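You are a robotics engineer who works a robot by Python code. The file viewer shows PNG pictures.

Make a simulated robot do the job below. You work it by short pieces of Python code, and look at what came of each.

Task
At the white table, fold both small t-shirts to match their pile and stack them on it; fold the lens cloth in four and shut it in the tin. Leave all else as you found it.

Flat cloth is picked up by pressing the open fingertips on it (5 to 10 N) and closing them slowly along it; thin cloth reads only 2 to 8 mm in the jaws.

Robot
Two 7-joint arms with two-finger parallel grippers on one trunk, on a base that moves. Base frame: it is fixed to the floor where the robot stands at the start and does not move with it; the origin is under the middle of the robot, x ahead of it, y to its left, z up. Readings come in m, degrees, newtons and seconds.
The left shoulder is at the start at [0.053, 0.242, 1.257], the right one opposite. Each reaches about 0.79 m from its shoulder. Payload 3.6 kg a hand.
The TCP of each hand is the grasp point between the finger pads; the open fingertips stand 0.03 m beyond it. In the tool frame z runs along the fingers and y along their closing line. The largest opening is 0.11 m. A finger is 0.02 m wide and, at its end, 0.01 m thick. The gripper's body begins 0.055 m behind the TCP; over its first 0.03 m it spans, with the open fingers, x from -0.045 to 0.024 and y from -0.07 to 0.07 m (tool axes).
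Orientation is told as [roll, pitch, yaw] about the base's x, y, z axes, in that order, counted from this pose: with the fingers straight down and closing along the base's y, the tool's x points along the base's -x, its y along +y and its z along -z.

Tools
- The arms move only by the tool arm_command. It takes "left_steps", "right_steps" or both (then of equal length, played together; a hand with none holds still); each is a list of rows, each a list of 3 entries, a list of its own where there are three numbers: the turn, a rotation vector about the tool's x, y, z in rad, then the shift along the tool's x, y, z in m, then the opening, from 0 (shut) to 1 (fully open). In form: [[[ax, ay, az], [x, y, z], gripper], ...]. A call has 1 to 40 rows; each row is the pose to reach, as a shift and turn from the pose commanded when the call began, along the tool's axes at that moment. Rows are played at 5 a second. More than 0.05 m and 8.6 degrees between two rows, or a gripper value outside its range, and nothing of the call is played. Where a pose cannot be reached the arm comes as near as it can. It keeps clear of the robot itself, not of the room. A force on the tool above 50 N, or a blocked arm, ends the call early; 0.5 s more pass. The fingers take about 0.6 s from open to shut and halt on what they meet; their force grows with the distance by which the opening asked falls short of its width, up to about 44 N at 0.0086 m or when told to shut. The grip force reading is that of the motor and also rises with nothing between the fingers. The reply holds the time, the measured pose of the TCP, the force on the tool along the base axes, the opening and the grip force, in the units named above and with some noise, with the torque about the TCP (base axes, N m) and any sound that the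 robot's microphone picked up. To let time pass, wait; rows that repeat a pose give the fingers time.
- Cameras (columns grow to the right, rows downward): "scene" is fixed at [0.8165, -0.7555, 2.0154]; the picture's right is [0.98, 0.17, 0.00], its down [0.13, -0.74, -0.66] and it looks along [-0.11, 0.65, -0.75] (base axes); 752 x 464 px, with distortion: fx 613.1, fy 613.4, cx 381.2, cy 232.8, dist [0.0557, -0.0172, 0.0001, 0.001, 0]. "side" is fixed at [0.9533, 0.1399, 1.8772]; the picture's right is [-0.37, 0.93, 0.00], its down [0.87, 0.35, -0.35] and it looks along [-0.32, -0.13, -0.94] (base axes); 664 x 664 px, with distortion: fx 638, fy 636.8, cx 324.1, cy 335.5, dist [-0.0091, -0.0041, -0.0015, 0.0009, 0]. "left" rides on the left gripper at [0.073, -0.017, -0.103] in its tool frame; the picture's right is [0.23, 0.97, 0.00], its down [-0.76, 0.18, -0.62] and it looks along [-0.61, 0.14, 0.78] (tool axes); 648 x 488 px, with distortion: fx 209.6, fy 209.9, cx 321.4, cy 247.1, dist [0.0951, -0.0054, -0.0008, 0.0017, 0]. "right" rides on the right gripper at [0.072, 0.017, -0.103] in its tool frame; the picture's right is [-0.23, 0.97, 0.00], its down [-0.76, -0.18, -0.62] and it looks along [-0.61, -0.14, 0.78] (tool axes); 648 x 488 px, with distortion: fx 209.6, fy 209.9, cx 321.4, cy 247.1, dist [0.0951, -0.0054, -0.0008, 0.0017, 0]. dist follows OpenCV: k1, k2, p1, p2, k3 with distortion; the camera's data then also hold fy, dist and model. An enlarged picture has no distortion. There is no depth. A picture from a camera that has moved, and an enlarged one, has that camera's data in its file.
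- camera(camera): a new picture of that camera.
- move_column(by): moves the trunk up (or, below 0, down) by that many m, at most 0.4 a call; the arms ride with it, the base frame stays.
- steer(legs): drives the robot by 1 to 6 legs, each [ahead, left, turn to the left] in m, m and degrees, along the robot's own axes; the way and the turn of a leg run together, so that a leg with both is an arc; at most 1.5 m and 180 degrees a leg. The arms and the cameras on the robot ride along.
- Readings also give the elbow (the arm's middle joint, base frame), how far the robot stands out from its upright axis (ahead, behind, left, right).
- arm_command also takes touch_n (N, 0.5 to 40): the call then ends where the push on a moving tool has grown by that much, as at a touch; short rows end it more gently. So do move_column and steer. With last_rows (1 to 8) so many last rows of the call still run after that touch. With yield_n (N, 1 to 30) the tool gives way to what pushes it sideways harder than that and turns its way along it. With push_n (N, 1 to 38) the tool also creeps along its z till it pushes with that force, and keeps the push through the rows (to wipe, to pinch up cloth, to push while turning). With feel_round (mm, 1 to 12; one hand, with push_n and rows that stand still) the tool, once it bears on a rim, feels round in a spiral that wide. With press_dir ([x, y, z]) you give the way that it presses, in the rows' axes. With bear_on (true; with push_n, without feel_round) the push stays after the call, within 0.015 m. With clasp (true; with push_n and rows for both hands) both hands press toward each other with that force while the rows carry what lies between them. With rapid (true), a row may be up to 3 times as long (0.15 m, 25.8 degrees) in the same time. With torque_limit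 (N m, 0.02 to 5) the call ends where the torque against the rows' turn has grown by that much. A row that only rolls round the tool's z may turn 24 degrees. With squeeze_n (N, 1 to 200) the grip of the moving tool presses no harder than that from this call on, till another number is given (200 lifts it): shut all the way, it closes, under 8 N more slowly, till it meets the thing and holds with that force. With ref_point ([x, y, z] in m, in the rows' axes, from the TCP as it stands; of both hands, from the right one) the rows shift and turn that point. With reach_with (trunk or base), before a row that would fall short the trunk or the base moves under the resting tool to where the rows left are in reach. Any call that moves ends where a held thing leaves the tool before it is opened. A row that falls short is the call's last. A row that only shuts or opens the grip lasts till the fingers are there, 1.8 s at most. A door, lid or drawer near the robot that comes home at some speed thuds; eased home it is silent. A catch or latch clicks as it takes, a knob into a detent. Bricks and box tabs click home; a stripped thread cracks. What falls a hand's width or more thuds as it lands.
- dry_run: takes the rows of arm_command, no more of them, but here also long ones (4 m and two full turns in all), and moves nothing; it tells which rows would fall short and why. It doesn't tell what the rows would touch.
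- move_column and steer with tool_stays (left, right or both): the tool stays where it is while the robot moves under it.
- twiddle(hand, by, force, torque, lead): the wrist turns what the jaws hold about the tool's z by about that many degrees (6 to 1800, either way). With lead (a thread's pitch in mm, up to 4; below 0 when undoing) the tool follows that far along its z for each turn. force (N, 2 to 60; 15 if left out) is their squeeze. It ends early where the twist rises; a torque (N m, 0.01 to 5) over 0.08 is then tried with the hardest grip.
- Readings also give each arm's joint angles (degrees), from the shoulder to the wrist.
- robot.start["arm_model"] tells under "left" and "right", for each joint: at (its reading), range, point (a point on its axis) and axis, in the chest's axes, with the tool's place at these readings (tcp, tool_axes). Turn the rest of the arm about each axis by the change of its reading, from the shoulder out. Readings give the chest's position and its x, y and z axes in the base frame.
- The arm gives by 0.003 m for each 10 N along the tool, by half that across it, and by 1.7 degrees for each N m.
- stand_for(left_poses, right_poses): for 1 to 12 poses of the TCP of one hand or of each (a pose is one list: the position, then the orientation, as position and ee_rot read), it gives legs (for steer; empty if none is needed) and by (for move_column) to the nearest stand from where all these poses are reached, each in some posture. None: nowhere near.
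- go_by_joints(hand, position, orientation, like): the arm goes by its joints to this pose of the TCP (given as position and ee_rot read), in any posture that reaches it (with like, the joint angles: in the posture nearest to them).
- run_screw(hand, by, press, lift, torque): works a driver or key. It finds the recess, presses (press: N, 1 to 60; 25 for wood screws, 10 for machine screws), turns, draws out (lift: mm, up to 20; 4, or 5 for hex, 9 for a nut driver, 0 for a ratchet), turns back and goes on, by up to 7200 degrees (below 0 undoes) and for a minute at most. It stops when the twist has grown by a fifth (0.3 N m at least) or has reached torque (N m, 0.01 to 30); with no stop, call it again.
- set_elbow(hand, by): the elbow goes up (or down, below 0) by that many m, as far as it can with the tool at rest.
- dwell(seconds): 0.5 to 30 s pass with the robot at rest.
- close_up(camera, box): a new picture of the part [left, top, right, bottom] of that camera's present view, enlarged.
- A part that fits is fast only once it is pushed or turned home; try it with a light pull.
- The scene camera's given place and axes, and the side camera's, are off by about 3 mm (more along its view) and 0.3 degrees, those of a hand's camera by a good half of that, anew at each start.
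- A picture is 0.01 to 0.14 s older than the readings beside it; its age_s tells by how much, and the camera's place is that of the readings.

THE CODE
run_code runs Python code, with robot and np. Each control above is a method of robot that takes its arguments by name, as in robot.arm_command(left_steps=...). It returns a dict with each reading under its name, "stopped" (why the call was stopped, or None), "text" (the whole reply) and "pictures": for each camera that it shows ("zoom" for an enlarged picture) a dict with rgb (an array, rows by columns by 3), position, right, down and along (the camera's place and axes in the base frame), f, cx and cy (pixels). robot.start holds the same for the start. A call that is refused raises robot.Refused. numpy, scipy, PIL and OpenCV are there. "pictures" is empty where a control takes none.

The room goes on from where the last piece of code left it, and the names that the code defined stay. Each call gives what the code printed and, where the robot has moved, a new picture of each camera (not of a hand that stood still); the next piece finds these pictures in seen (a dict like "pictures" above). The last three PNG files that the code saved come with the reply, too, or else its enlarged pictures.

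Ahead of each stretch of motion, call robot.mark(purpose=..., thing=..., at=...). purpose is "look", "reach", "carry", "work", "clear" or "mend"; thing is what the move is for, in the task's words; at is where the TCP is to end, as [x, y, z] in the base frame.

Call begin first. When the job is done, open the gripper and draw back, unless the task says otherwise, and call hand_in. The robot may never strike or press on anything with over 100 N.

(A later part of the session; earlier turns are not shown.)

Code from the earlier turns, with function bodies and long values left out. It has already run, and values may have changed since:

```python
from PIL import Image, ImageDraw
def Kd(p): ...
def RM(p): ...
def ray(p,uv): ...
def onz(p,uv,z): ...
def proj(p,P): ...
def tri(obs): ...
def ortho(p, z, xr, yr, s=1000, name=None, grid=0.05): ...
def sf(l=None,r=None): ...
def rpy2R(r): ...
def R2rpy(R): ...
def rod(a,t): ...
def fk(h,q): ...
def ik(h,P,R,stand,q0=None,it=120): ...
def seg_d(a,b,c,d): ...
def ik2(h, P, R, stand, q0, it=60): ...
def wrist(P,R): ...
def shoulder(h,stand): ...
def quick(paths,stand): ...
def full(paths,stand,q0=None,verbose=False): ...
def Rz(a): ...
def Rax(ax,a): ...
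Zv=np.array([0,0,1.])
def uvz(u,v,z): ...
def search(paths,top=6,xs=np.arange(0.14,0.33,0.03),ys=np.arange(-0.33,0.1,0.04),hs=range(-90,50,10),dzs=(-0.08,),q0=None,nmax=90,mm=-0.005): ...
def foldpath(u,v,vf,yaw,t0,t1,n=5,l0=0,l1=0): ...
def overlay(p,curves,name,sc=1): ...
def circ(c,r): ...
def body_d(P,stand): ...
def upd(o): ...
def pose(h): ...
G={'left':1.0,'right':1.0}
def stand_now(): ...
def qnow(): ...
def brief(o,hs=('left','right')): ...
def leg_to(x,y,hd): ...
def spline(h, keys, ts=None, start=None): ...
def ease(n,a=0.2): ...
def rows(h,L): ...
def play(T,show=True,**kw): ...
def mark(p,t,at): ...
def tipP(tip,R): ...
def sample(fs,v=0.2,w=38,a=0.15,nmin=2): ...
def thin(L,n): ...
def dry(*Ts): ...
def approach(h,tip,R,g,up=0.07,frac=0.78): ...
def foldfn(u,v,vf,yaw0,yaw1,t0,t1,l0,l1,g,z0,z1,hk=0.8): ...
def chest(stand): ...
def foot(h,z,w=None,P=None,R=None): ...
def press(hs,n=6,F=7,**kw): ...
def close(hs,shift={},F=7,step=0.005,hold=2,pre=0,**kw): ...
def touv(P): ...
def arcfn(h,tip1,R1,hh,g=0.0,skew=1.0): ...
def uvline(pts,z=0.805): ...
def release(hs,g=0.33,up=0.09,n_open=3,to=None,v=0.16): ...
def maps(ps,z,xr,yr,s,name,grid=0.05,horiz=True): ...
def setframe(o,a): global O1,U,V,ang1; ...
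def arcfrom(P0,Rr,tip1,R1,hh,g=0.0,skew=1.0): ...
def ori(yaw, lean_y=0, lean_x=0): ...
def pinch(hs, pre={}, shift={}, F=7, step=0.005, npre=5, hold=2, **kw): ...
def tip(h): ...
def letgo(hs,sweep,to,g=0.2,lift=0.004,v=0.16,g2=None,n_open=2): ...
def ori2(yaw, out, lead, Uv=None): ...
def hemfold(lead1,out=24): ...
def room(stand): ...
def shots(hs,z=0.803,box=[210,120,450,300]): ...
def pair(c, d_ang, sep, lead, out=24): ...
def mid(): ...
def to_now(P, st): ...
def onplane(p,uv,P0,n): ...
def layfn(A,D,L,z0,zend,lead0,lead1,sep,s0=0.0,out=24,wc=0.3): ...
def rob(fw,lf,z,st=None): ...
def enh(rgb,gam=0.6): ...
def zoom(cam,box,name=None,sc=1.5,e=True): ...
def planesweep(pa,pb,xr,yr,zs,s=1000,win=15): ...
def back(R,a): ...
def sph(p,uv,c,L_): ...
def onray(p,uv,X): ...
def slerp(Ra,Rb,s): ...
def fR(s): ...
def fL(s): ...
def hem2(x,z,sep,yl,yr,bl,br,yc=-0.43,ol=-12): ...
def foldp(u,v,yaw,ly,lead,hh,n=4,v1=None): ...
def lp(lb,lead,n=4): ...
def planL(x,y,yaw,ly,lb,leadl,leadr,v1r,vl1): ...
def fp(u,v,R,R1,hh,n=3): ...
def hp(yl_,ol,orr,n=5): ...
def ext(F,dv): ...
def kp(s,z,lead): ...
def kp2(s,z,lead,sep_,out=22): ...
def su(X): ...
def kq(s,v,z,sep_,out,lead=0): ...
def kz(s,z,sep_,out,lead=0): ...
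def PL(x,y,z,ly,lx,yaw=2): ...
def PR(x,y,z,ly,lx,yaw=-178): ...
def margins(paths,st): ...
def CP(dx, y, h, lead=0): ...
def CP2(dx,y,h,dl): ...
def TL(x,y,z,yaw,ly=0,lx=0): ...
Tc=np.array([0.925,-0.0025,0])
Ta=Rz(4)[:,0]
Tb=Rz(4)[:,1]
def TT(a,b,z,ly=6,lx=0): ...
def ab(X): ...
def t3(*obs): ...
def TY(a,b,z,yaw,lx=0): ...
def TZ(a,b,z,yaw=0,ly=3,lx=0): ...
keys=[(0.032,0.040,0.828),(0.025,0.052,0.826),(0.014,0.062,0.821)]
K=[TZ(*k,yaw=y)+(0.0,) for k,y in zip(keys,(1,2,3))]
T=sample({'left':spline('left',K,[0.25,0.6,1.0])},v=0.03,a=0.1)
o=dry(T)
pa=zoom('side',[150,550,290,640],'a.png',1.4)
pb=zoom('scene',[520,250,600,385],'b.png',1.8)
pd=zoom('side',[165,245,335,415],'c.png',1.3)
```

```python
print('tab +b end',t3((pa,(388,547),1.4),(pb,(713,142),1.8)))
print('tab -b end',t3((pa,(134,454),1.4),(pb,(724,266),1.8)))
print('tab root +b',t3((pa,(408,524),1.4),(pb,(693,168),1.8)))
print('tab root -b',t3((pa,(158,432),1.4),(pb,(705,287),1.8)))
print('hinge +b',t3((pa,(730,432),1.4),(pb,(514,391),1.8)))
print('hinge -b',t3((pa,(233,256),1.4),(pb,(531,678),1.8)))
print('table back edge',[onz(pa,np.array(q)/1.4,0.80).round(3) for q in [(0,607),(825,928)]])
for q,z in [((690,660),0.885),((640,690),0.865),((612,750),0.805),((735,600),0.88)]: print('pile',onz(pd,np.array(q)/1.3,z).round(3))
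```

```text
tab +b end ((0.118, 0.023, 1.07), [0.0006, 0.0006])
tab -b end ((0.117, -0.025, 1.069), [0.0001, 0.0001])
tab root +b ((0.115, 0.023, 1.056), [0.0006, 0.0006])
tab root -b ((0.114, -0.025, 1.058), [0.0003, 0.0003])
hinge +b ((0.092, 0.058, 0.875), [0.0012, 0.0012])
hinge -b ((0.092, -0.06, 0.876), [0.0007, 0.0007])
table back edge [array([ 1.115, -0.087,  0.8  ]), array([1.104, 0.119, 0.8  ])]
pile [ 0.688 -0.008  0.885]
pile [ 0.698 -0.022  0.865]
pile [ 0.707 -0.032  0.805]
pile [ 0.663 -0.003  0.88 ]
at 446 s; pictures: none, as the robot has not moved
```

```python
Hh=Tc+0.092*Ta-0.001*Tb; Hh[2]=0.8755; rL=0.1957; th0=97.5
def Eof(th): t=np.radians(th); return Hh+rL*(-np.cos(t)*Ta+np.sin(t)*Zv)
def fork(th,d=None):
    phi=np.interp(th,[-10,0,30,60,97.5],[54,54,56,62,72]); R=ori(94,0,90-phi)
    w=np.interp(th,[-10,0,25,55,85,97.5],[0.028,0.028,0.020,0.015,0.016,0.025])
    if d is None: d=np.interp(th,[0,40,97.5],[0.012,0.016,0.016])
    yc=-0.016/2*np.tan(np.radians(np.clip(th-phi,0,40))); k=np.interp(th,[60,97.5],[1,0])
    yE=k*(w/2-0.002)+(1-k)*yc
    return (tipP(Eof(th)+d*R[:,2]-yE*R[:,1],R),R,w/0.11)
def bodypts(P,R,g):
    L=[[x,y,z] for x in(-0.055,0.03) for y in(-0.07,0.07) for z in(-0.055,-0.13)]
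    L+=[[0.073+x,-0.017+y,-0.103+z] for x in(-.02,.02) for y in(-.02,.02) for z in(-.02,.02)]
    L+=[[x,s*(g*0.055+t),z] for x in(-.01,.01) for s in(-1,1) for t,z in((0,0.03),(0.01,0.03),(0.02,-0.02))]
    return P+np.array(L)@R.T
def lidgap(X):
    t=np.radians(th0);u=-np.cos(t)*Ta+np.sin(t)*Zv;n=np.cross(u,Tb);d=X-Hh
    return np.sqrt((d@n)**2+np.maximum(0,np.abs(d@Tb)-0.092)**2+np.maximum(0,np.maximum(d@u-rL,-(d@u)))**2)
K=[TZ(0.010,0.056,0.86,5,3,0)+(0.0,),TZ(0.002,0.036,0.935,25,1,3)+(0.1,),TZ(0.028,0.010,1.035,70,0,12)+(0.2,),TZ(0.082,0.0,1.094,92,0,18)+(0.227,),fork(th0,-0.012)]
TA=sample({'left':spline('left',K,[0.12,0.32,0.6,0.83,1.0])},v=0.16,w=38)
print(len(TA['left']),[round(float(lidgap(bodypts(*k)).min()),3) for k in TA['left']])
print('max x',max(bodypts(*k)[:,0].max() for k in TA['left']+[fork(th0)]))
TB={'left':[fork(th0)]+[fork(t) for t in np.linspace(95,-4,19)]}
print('lowest body pt at end',bodypts(*fork(-4))[:8][np.argmin(bodypts(*fork(-4))[:8,2])].round(3))
o=dry(TA,TB)
```

```text
16 [0.035, 0.039, 0.04, 0.038, 0.036, 0.033, 0.031, 0.03, 0.037, 0.05, 0.062, 0.054, 0.041, 0.035, 0.023, 0.015]
max x 1.0859414424092149
lowest body pt at end [0.729 0.038 0.887]
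dry [16, 20] : left hand would fall short: row 32, 33, 34, 35, 36 (row 32: joint 3, 5 at its end (1 is at the shoulder); short by 0.01 m and 1.0 degrees; another posture of the arm reaches the last pose; with reach_with the robot looks for a place from which the rows are in reach)
at 446 s; pictures: scene, side
```

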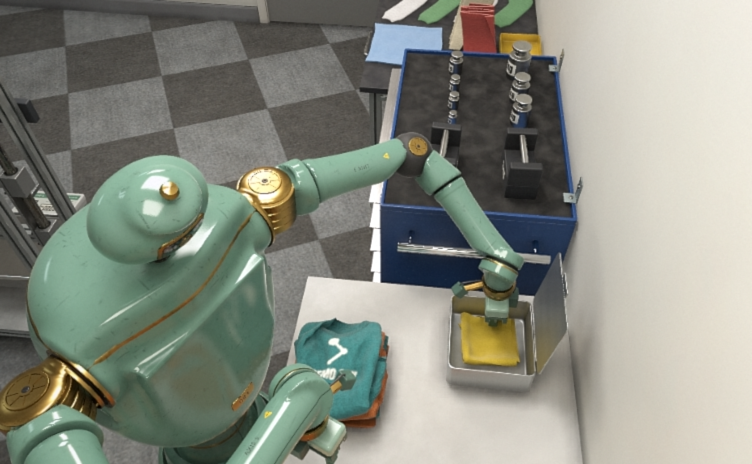

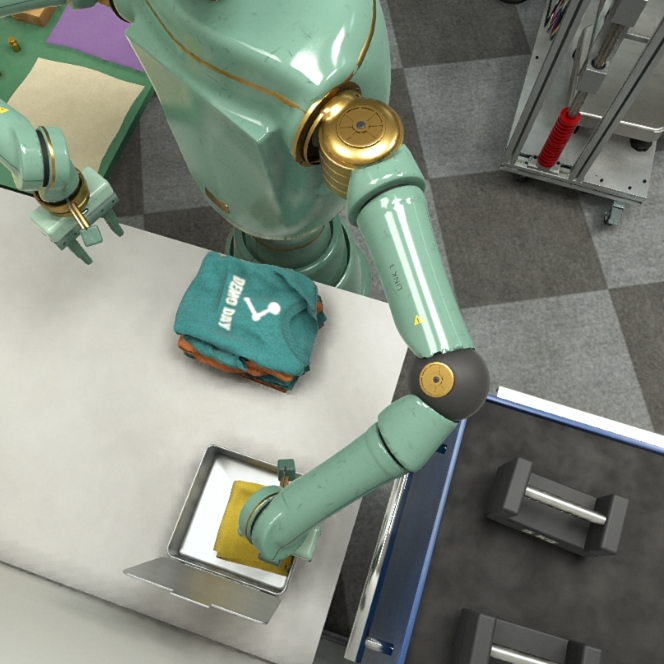

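```python
LEAN=15;PE=55
def fork(th,d=None,dH=np.zeros(3)):
    phi=np.interp(th,[-10,0,30,60,97.5],[PE,PE,PE+2,62,72]); ly=np.interp(th,[-10,10,70,97.5],[LEAN,LEAN,0,0])
    Rn=ori(94,0,90-phi); R=ori(94,-ly,90-phi)
    w=np.interp(th,[-10,0,25,55,85,97.5],[0.028,0.028,0.020,0.015,0.016,0.025])
    if d is None: d=np.interp(th,[0,40,97.5],[0.011,0.016,0.016])
    yc=-0.016/2*np.tan(np.radians(np.clip(th-phi,0,40))); k=np.interp(th,[60,97.5],[1,0])
    yE=k*(w/2-0.002)+(1-k)*yc
    return (tipP(Eof(th)+dH+d*Rn[:,2]-yE*Rn[:,1],R),R,w/0.11)
for LEAN,PE in [(10,55),(15,55),(20,55),(15,60)]:
    TB={'left':[fork(th0)]+[fork(t) for t in np.linspace(95,-5,19)]}
    P,R,g=fork(-4);bp=bodypts(P,R,g)
    print(LEAN,PE,'y.Tb',round(R[:,1]@Tb,3),'z.Tb',round(R[:,2]@Tb,3),'low',bp[:8][np.argsort(bp[:8,2])[:2]].round(3).tolist())
    o=dry(TA,TB)
print([(j['at'],j['range']) for j in robot.start['arm_model']['left']['joints']] if 'joints' in robot.start['arm_model']['left'] else robot.start['arm_model']['left'])
```

```text
10 55 y.Tb -0.0 z.Tb -0.174 low [[0.734, 0.052, 0.88], [0.731, -0.032, 0.892]]
dry [16, 20] : left hand would fall short: row 33, 34, 35, 36 (row 33: joint 3, 5 at its end (1 is at the shoulder); short by 0.01 m and 1.0 degrees; another posture of the arm reaches the last pose; with reach_with the robot looks for a place from which the rows are in reach)
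15 55 y.Tb -0.0 z.Tb -0.259 low [[0.737, 0.059, 0.875], [0.73, -0.024, 0.893]]
dry [16, 20] : left hand would fall short: row 34, 35, 36 (row 34: joint 3, 5 at its end (1 is at the shoulder); short by 0.011 m and 1.0 degrees; another posture of the arm reaches the last pose; with reach_with the robot looks for a place from which the rows are in reach)
20 55 y.Tb -0.0 z.Tb -0.342 low [[0.74, 0.065, 0.87], [0.729, -0.016, 0.893]]
dry [16, 20] : left hand would fall short: row 35, 36 (row 35: joint 3, 5 at its end (1 is at the shoulder); short by 0.013 m and 1.0 degrees; another posture of the arm reaches the last pose; with reach_with the robot looks for a place from which the rows are in reach)
15 60 y.Tb -0.0 z.Tb -0.259 low [[0.738, 0.059, 0.882], [0.733, -0.024, 0.901]]
dry [16, 20] : every row is in reach
{'at': [108.27, 36.41, -77.67, 126.44, -112.58, 124.29, -130.15], 'range': [[-66.0, 170.0], [-23.0, 147.0], [-147.0, 147.0], [2.0, 144.0], [-164.0, 164.0], [-164.0, 164.0], [-172.0, 172.0]], 'point': [[0.0194, 0.1737, 0.0002], [0.0194, 0.2418, 0.0002], [0.0909, 0.2973, 0.0239], [0.2719, 0.404, 0.0903], [0.2922, 0.3135, 0.1176], [0.2795, 0.1206, 0.1488], [0.2844, 0.1211, 0.094]], 'axis': [[0.0, -1.0, 0.0], [-0.314, 0.0, 0.9494], [-0.7641, -0.5936, -0.2527], [0.4271, -0.1718, -0.8878], [0.0649, 0.9851, -0.1594], [0.6116, 0.5582, 0.5607], [-0.0882, -0.0079, 0.9961]], 'slides': [False, False, False, False, False, False, False], 'tcp': [0.2963, 0.1221, -0.0405], 'tool_axes': [[-0.9961, -0.0058, -0.0883], [-0.0065, 1.0, 0.0073], [0.0882, 0.0079, -0.9961]]}
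at 446 s; pictures: scene, side
```

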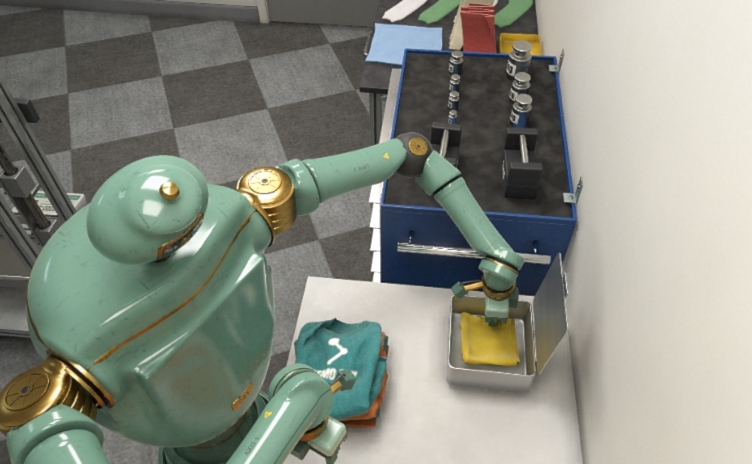

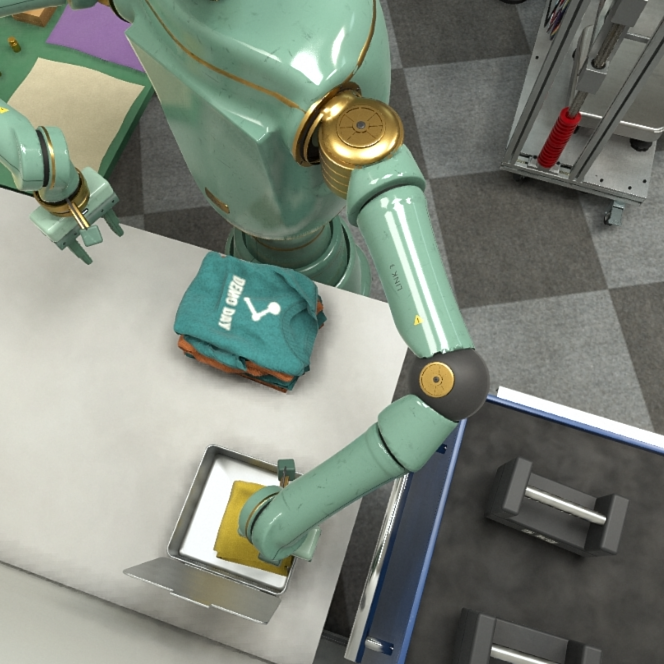

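```python
LEAN=18;PE=61
def fork(th,d=None,dH=np.zeros(3)):
    phi=np.interp(th,[-10,0,30,60,97.5],[PE,PE,PE,64,72]); ly=np.interp(th,[-10,10,70,97.5],[LEAN,LEAN,0,0])
    Rn=ori(94,0,90-phi); R=ori(94,-ly,90-phi)
    w=np.interp(th,[-10,0,10,25,55,85,97.5],[0.037,0.037,0.030,0.023,0.015,0.016,0.025])
    if d is None: d=np.interp(th,[0,40,97.5],[0.012,0.016,0.016])
    yc=-0.016/2*np.tan(np.radians(np.clip(th-phi,0,40))); k=np.interp(th,[60,97.5],[1,0])
    yE=k*(w/2-0.002)+(1-k)*yc
    return (tipP(Eof(th)+dH+d*Rn[:,2]-yE*Rn[:,1],R),R,w/0.11)
TB={'left':[fork(th0)]+[fork(t) for t in np.linspace(95,-5,19)]}
o=dry(TA,TB)
if 'every row' in o['text']:
    mark('reach','tin lid',TA['left'][-1][0])
    o=play(TA); print('elbow',o['left_elbow'])
    pl4=robot.camera(camera='left')['pictures']['left']
    pz4=zoom('left',[210,120,450,300],'c.png',1.6)
    pc4=zoom('scene',[500,215,610,310],'b.png',1.3)
    ps4=zoom('side',[135,420,335,620],'a.png',1.3)
    print(ab(tip('left')))
```

```text
dry [16, 20] : every row is in reach
t 449.1 stopped None base [0.315, -0.2029, -21.9] chest [0.3613, -0.2194, 1.2074]
  left [1.0255, 0.0029, 1.1088] [-18.0, -0.1, 94.3] F [-0.3, -0.2, 0.0] w 0.025 gf 0.1 q [118.3, 58.1, -106.1, 77.7, -122.2, 97.6, -74.6]
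  > left joints allow a turn about the tool's z of: [100.0, -260.0]
elbow [0.7291, 0.162, 1.265]
(0.11, -0.002, 1.08)
at 449 s; pictures: scene, left, side, c.png, b.png, a.png
```

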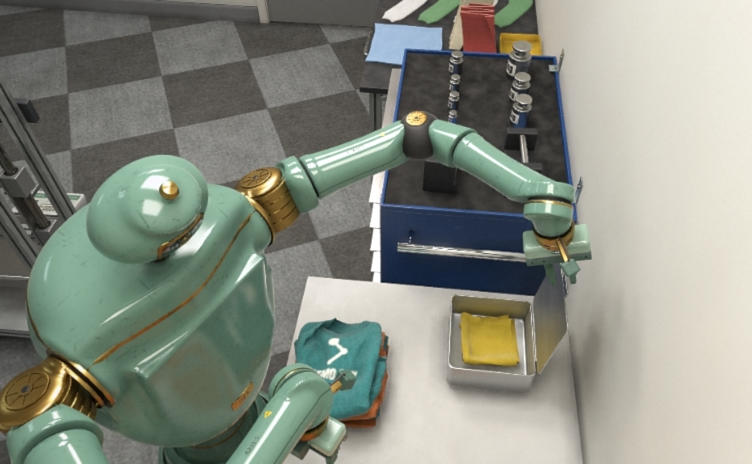

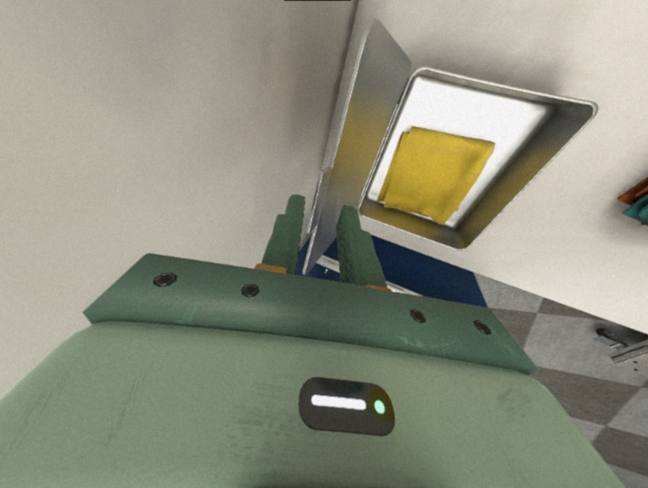

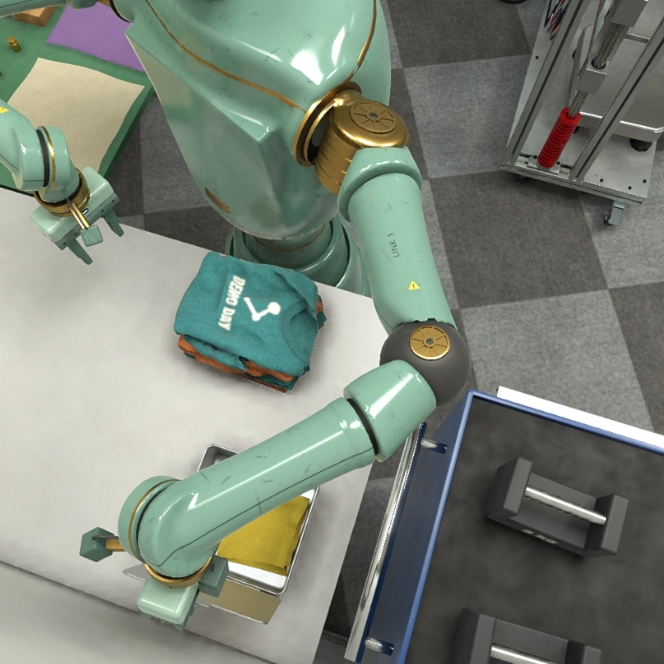

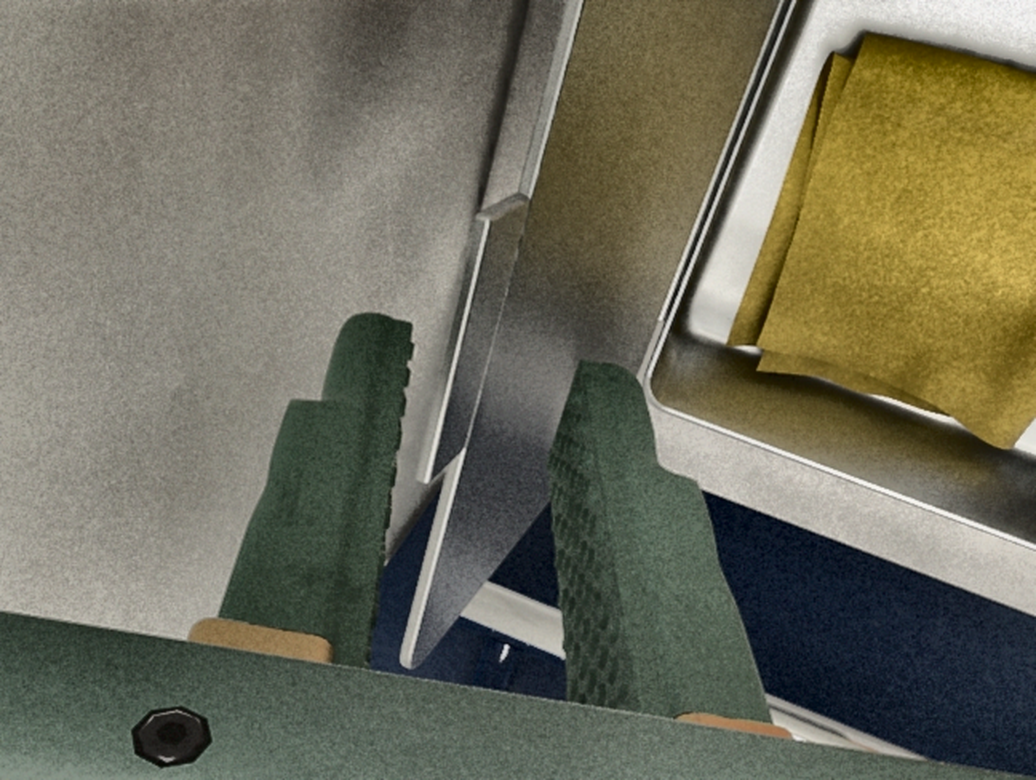

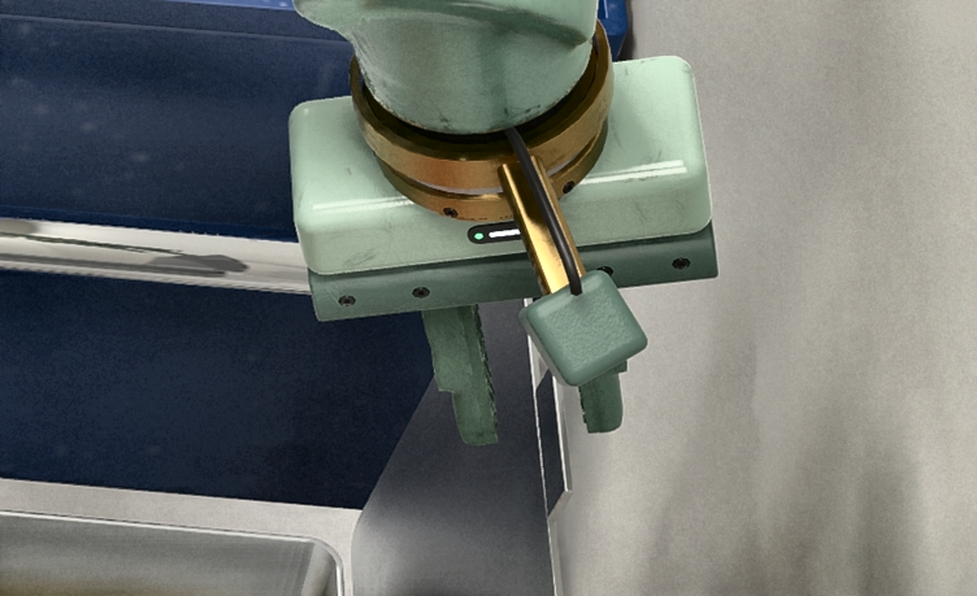

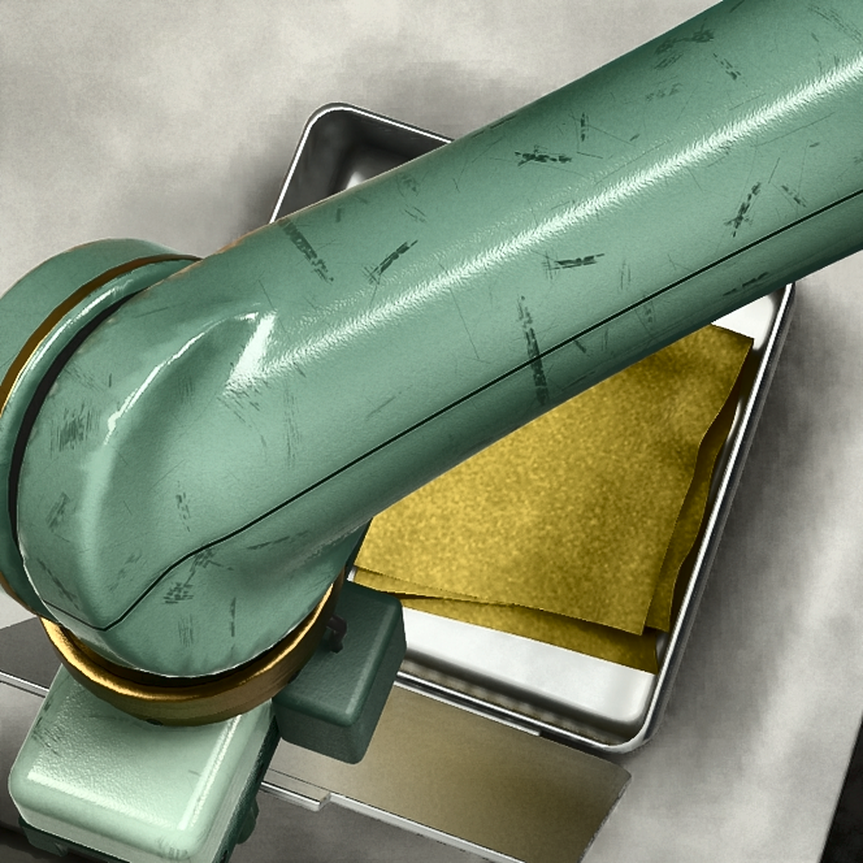

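```python
for s in(-1,1): print('exp',(np.array(proj(pz4,Eof(th0)+s*0.024*Tb))*1.6).round())
print('obs (483,217),(427,481)')
print(t3((pz4,(483,217),1.6),(pa,(134,454),1.4)),t3((pz4,(427,481),1.6),(pa,(388,547),1.4)))
print(t3((pz4,(483,217),1.6),(pb,(724,266),1.8)),t3((pz4,(427,481),1.6),(pb,(713,142),1.8)))
P,R=pose('left')
for s in(-1,1): print('finger',(np.array(proj(pz4,P+R@[0.01,s*0.0125,0.03]))*1.6).round(),(np.array(proj(pc4,P+R@[0.01,s*0.0125,0.03]))*1.3).round())
print('rim corners',[ab(onz(pl4,q,0.875)) for q in [(596,106),(465,247),(415,69),(360,208)]])
```

```text
exp [[486. 220.]]
exp [[426. 469.]]
obs (483,217),(427,481)
((0.117, -0.025, 1.07), [0.0005, 0.0005]) ((0.117, 0.024, 1.072), [0.0003, 0.0003])
((0.118, -0.025, 1.069), [0.0004, 0.0004]) ((0.119, 0.029, 1.063), [0.0012, 0.0012])
finger [[411. 322.]] [[590. 427.]]
finger [[568. 356.]] [[504. 436.]]
rim corners [(-0.088, -0.098, 0.875), (-0.088, 0.081, 0.875), (0.086, -0.097, 0.875), (0.085, 0.077, 0.875)]
at 449 s; pictures: none, as the robot has not moved
```

```python
K=[fork(th0,0.008),fork(96.5),fork(92),fork(85),fork(78),fork(70)]
T=sample({'left':spline('left',K,[0.2,0.33,0.48,0.66,0.83,1.0])},v=0.06,w=25,a=0.12)
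o=dry(T)
if 'every row' in o['text']:
    mark('work','tin lid',K[-1][0])
    o=play(T); print('elbow',o['left_elbow'],o['left_ft_torque'])
    pz5=zoom('left',[210,120,450,300],'c.png',1.4)
    pc5=zoom('scene',[430,245,590,400],'b.png',1.4)
    print(ab(tip('left')))
    im=Image.open('b.png');from PIL import ImageDraw
    d=ImageDraw.Draw(im)
    for a_ in(-.089,.089):
        for b_ in(-.092,.092):
            X=Tc+a_*Ta+b_*Tb;X[2]=0.875;u=np.array(proj(pc5,X)).ravel()*1.4;d.ellipse([u[0]-3,u[1]-3,u[0]+3,u[1]+3],outline='red')
    im.save('b.png')
```

```text
dry [11] : every row is in reach
t 451.8 stopped None base [0.315, -0.2029, -21.9] chest [0.3614, -0.2194, 1.2074]
  left [0.9482, -0.0015, 1.0732] [-23.9, 0.0, 93.9] F [-0.4, -0.3, -0.1] w 0.0151 gf 0.2 q [117.0, 71.6, -105.8, 107.2, -133.1, 95.1, -56.1]
  > left joints allow a turn about the tool's z of: [120.0, -240.0]
elbow [0.6889, 0.219, 1.2402] [0.04, -0.03, 0.01]
(0.035, -0.001, 1.046)
at 452 s; pictures: scene, left, side, c.png, b.png
```

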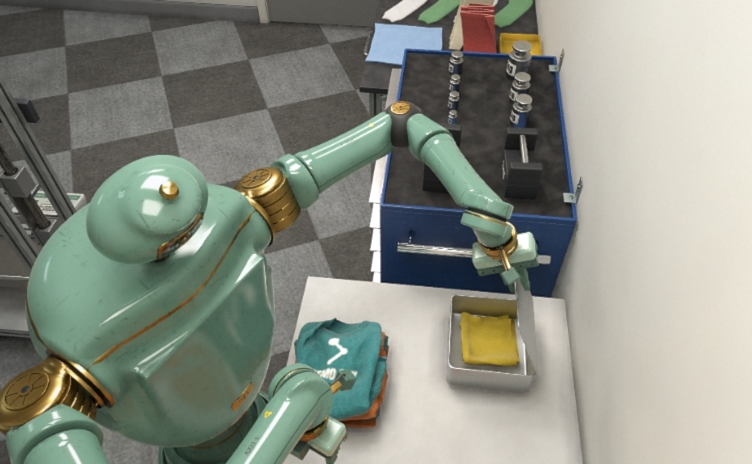

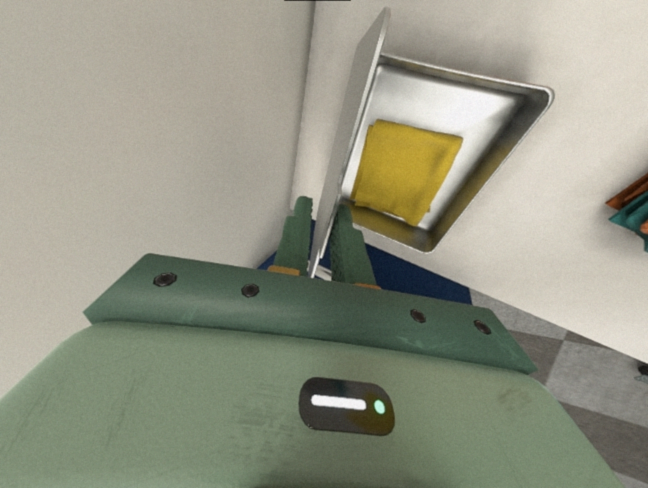

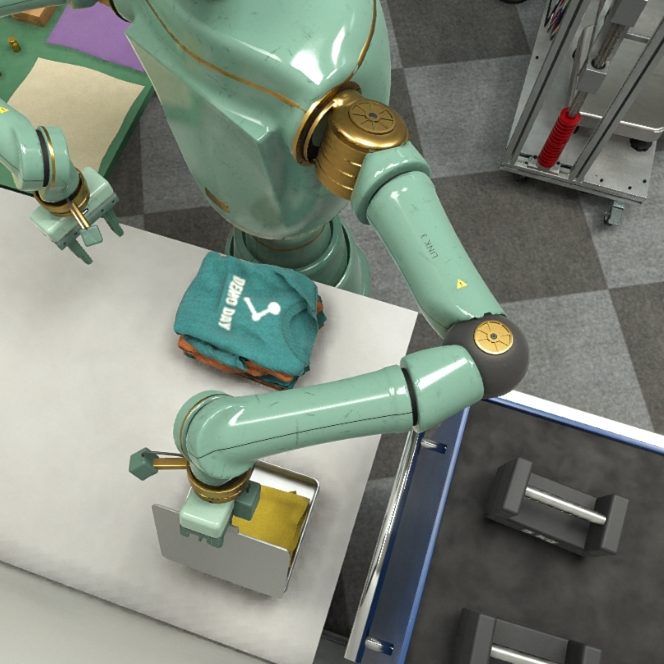

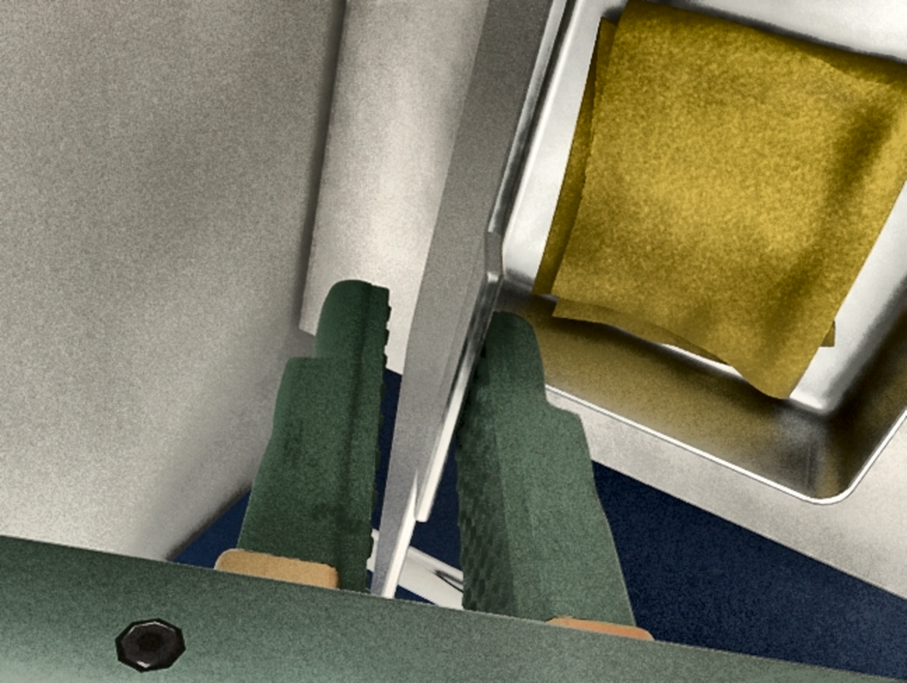

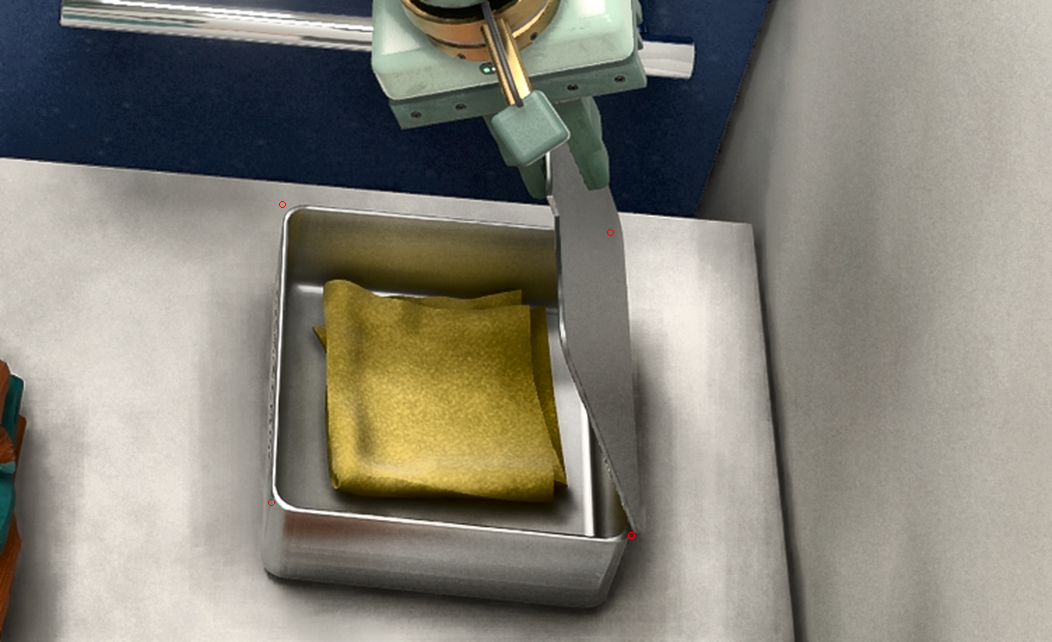

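```python
ths=[62,54,46,38,30,22,14,7]
K=[fork(t) for t in ths]
T=sample({'left':spline('left',K,[(70-t)/63 for t in ths])},v=0.085,w=25,a=0.2)
T2={'left':[fork(t) for t in (5,3,1,-1,-3,-5)]}
o=dry(T,T2)
if 'every row' in o['text']:
    mark('work','tin lid',K[-1][0])
    o=play(T); print('elbow',o['left_elbow'],o['left_ft_torque'])
    pz6=zoom('left',[210,120,450,300],'c.png',1.4)
    pc6=zoom('scene',[400,300,500,380],'b.png',1.4)
    print(ab(tip('left')))
```

```text
dry [15, 6] : every row is in reach
t 455.1 stopped None base [0.315, -0.2029, -21.9] chest [0.3612, -0.2194, 1.2074]
  left [0.8269, -0.0008, 0.92] [-30.3, 15.5, 84.9] F [-1.5, -0.1, -0.4] w 0.0324 gf 0.1 q [95.3, 91.9, -116.7, 131.8, -151.7, 51.4, -22.7]
  > left joints allow a turn about the tool's z of: [150.0, -190.0]
elbow [0.601, 0.2821, 1.1918] [0.0, 0.0, 0.02]
(-0.084, -0.001, 0.895)
at 455 s; pictures: scene, left, side, c.png, b.png
```

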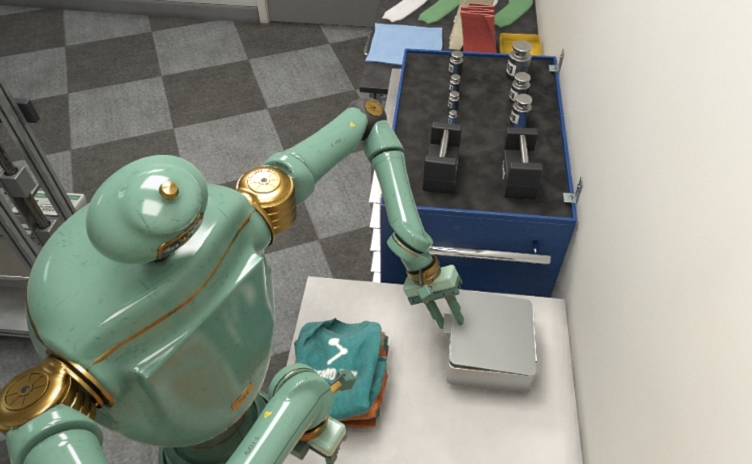

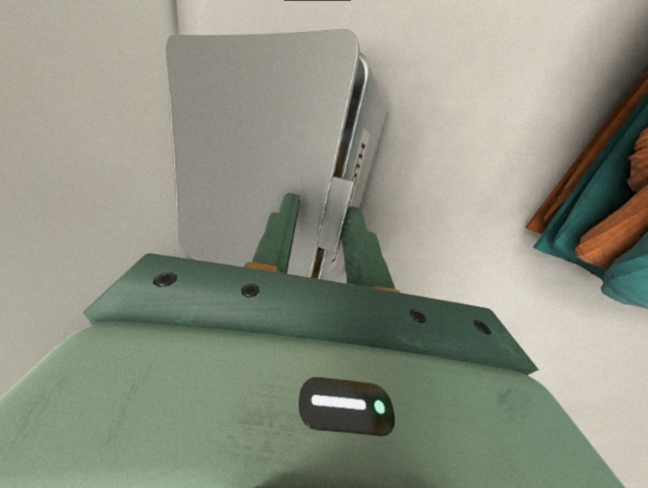

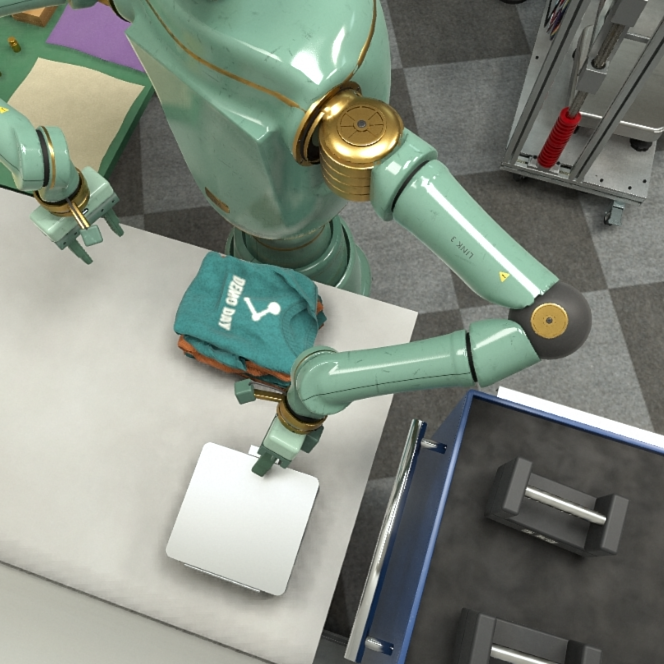

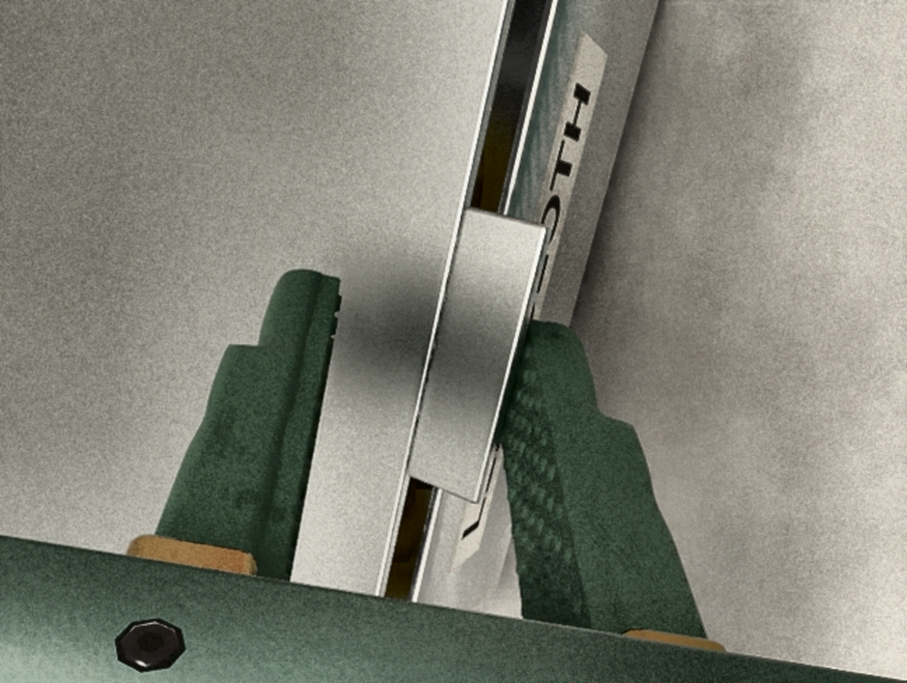

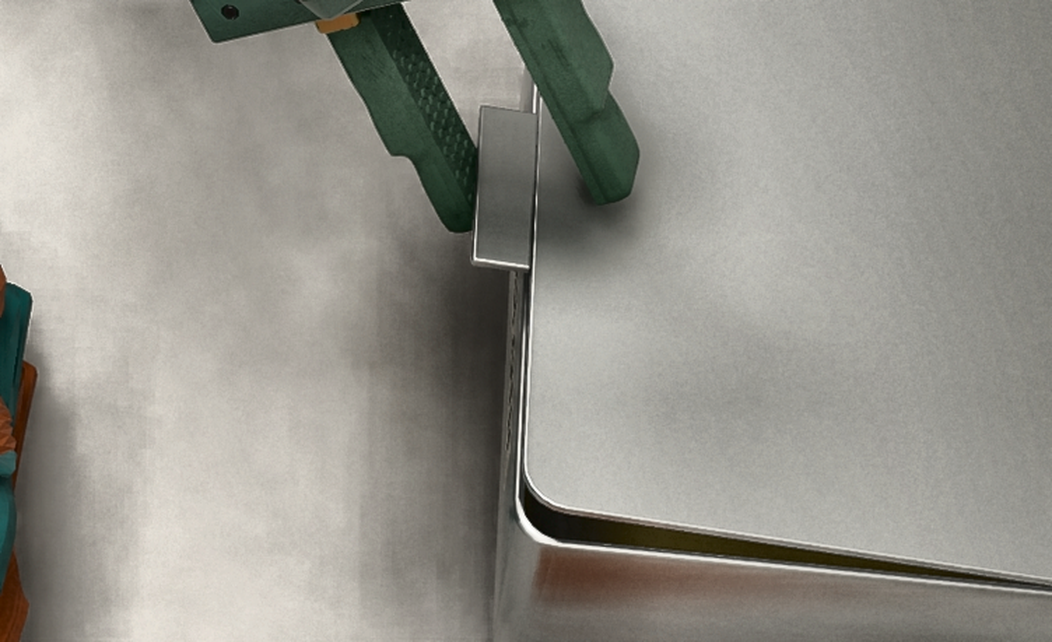

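```python
ths=np.r_[6,5,4,3.1,2.3,1.6,1.0,0.4,-0.1,-0.6,-1.1,-1.5,-1.9,-2.3,-2.7,-3.1,-3.5,-3.9,-4.3,-4.7]
T={'left':[fork(t,dH=0.001*Ta) for t in ths]}
mark('work','tin lid',fork(-2)[0])
o=play(T,touch_n=5); print(o['left_ft_torque'])
pz7=zoom('left',[210,120,450,300],'c.png',1.4)
pc7=zoom('scene',[430,300,550,395],'b.png',1.4)
print(ab(tip('left')))
```

```text
t 457.9 stopped stopped in row 11 (left hand): the force on the tool changed by as much as was asked; the commanded pose now lies on the row's line, as far along as the tool got base [0.315, -0.2029, -21.9] chest [0.361, -0.2194, 1.2074]
  left [0.829, -0.0012, 0.8992] [-30.5, 15.8, 85.1] F [-0.5, 0.2, 2.2] w 0.0355 gf 0.6 q [92.5, 89.6, -118.3, 129.4, -156.1, 47.6, -16.8]
  > left joints allow a turn about the tool's z of: [150.0, -190.0]
  > stopped in row 11 (left hand): the force on the tool changed by as much as was asked; the commanded pose now lies on the row's line, as far along as the tool got
[0.03, -0.04, 0.01]
(-0.082, -0.001, 0.874)
at 458 s; pictures: scene, left, side, c.png, b.png
```

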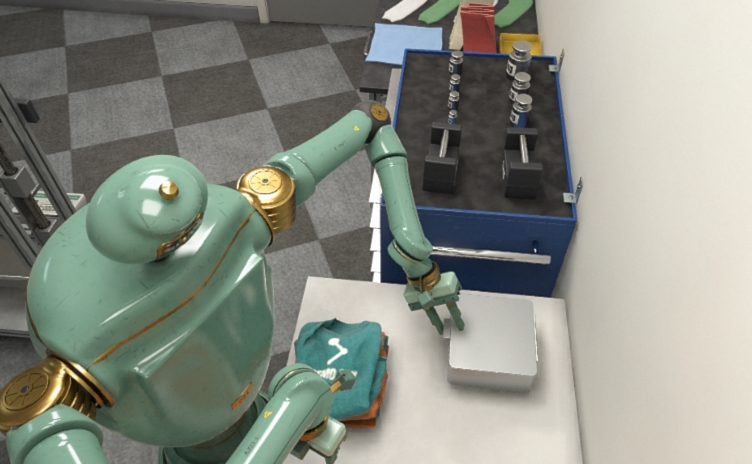

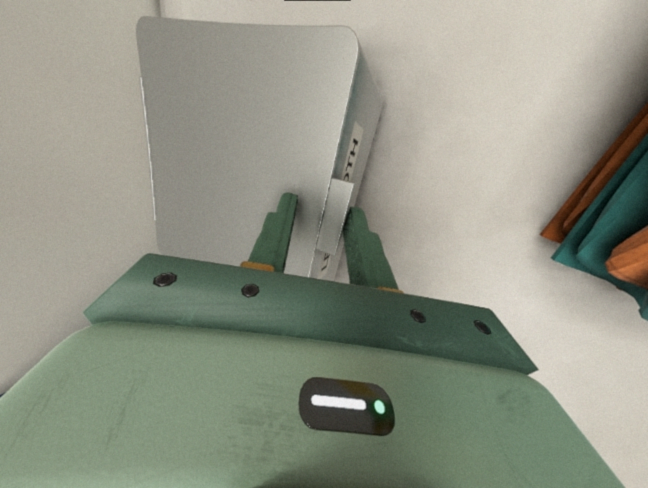

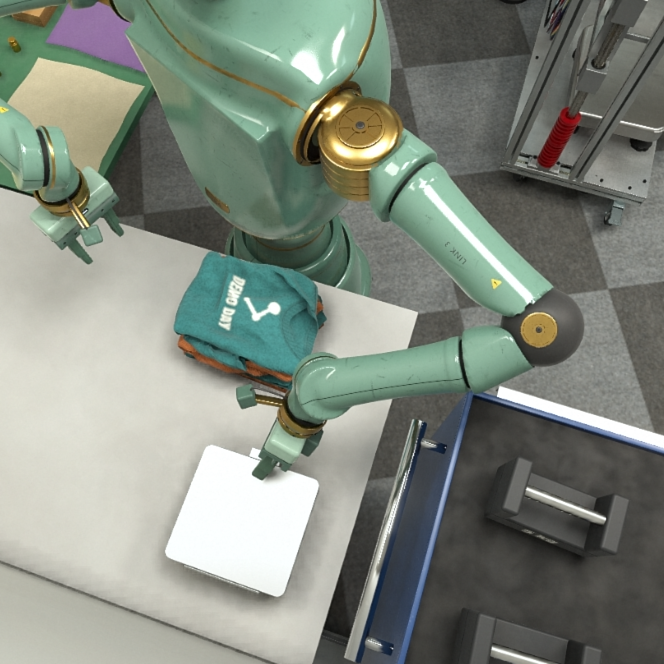

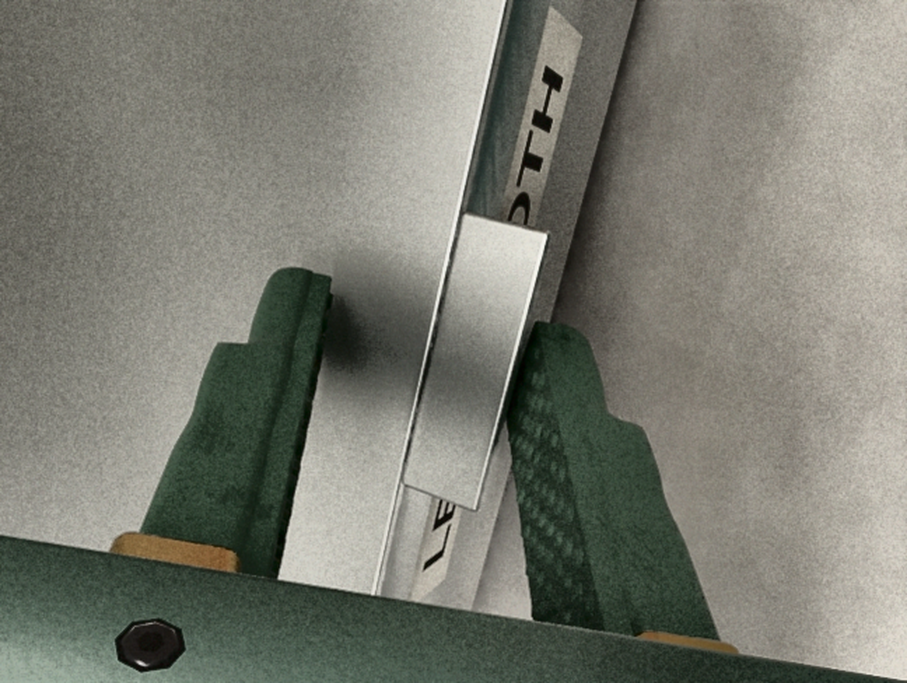

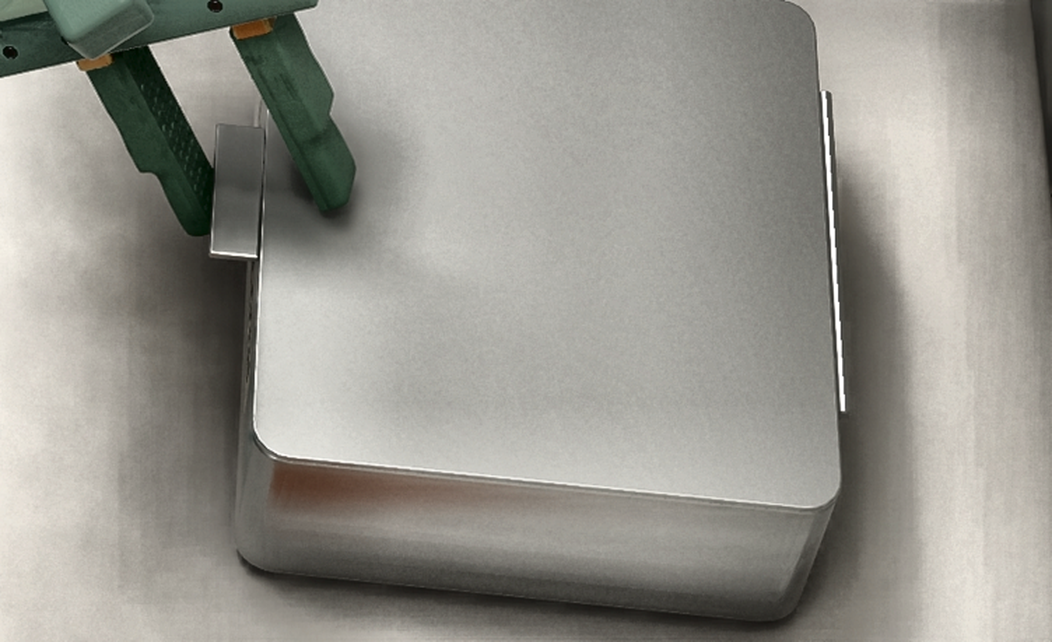

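```python
P,R=pose('left');G['left']=0.0355/0.11
R2=ori(85,-10,18)
K=[(P-0.022*R[:,2]+0.001*R[:,1],R,0.48),(P-0.07*R[:,2]+0.005*Zv,R,0.75),(np.array([0.77,0.06,1.04]),R2,1.0)]
T=sample({'left':spline('left',K,[0.22,0.5,1.0])},v=0.12,w=25,a=0.25)
o=dry(T)
if 'every row' in o['text']:
    mark('clear','tin lid',K[-1][0])
    o=play(T); print('elbow',o['left_elbow'])
    pc8=zoom('scene',[430,285,560,400],'a.png',1.3)
    pc9=zoom('scene',[275,305,415,440],'b.png',1.3)
    ps9=zoom('side',[150,240,350,440],'c.png',1.3)
```

```text
dry [9] : every row is in reach
t 460.1 stopped None base [0.315, -0.2029, -21.9] chest [0.3612, -0.2192, 1.2083]
  left [0.7705, 0.0603, 1.0404] [-17.8, 9.5, 81.8] F [0.2, 0.0, -0.2] w 0.1094 gf 0.0 q [96.5, 108.7, -86.1, 138.7, -118.5, 86.0, -69.0]
  > left joints allow a turn about the tool's z of: [100.0, -250.0]
elbow [0.5159, 0.307, 1.2089]
at 460 s; pictures: scene, left, side, a.png, b.png, c.png
```

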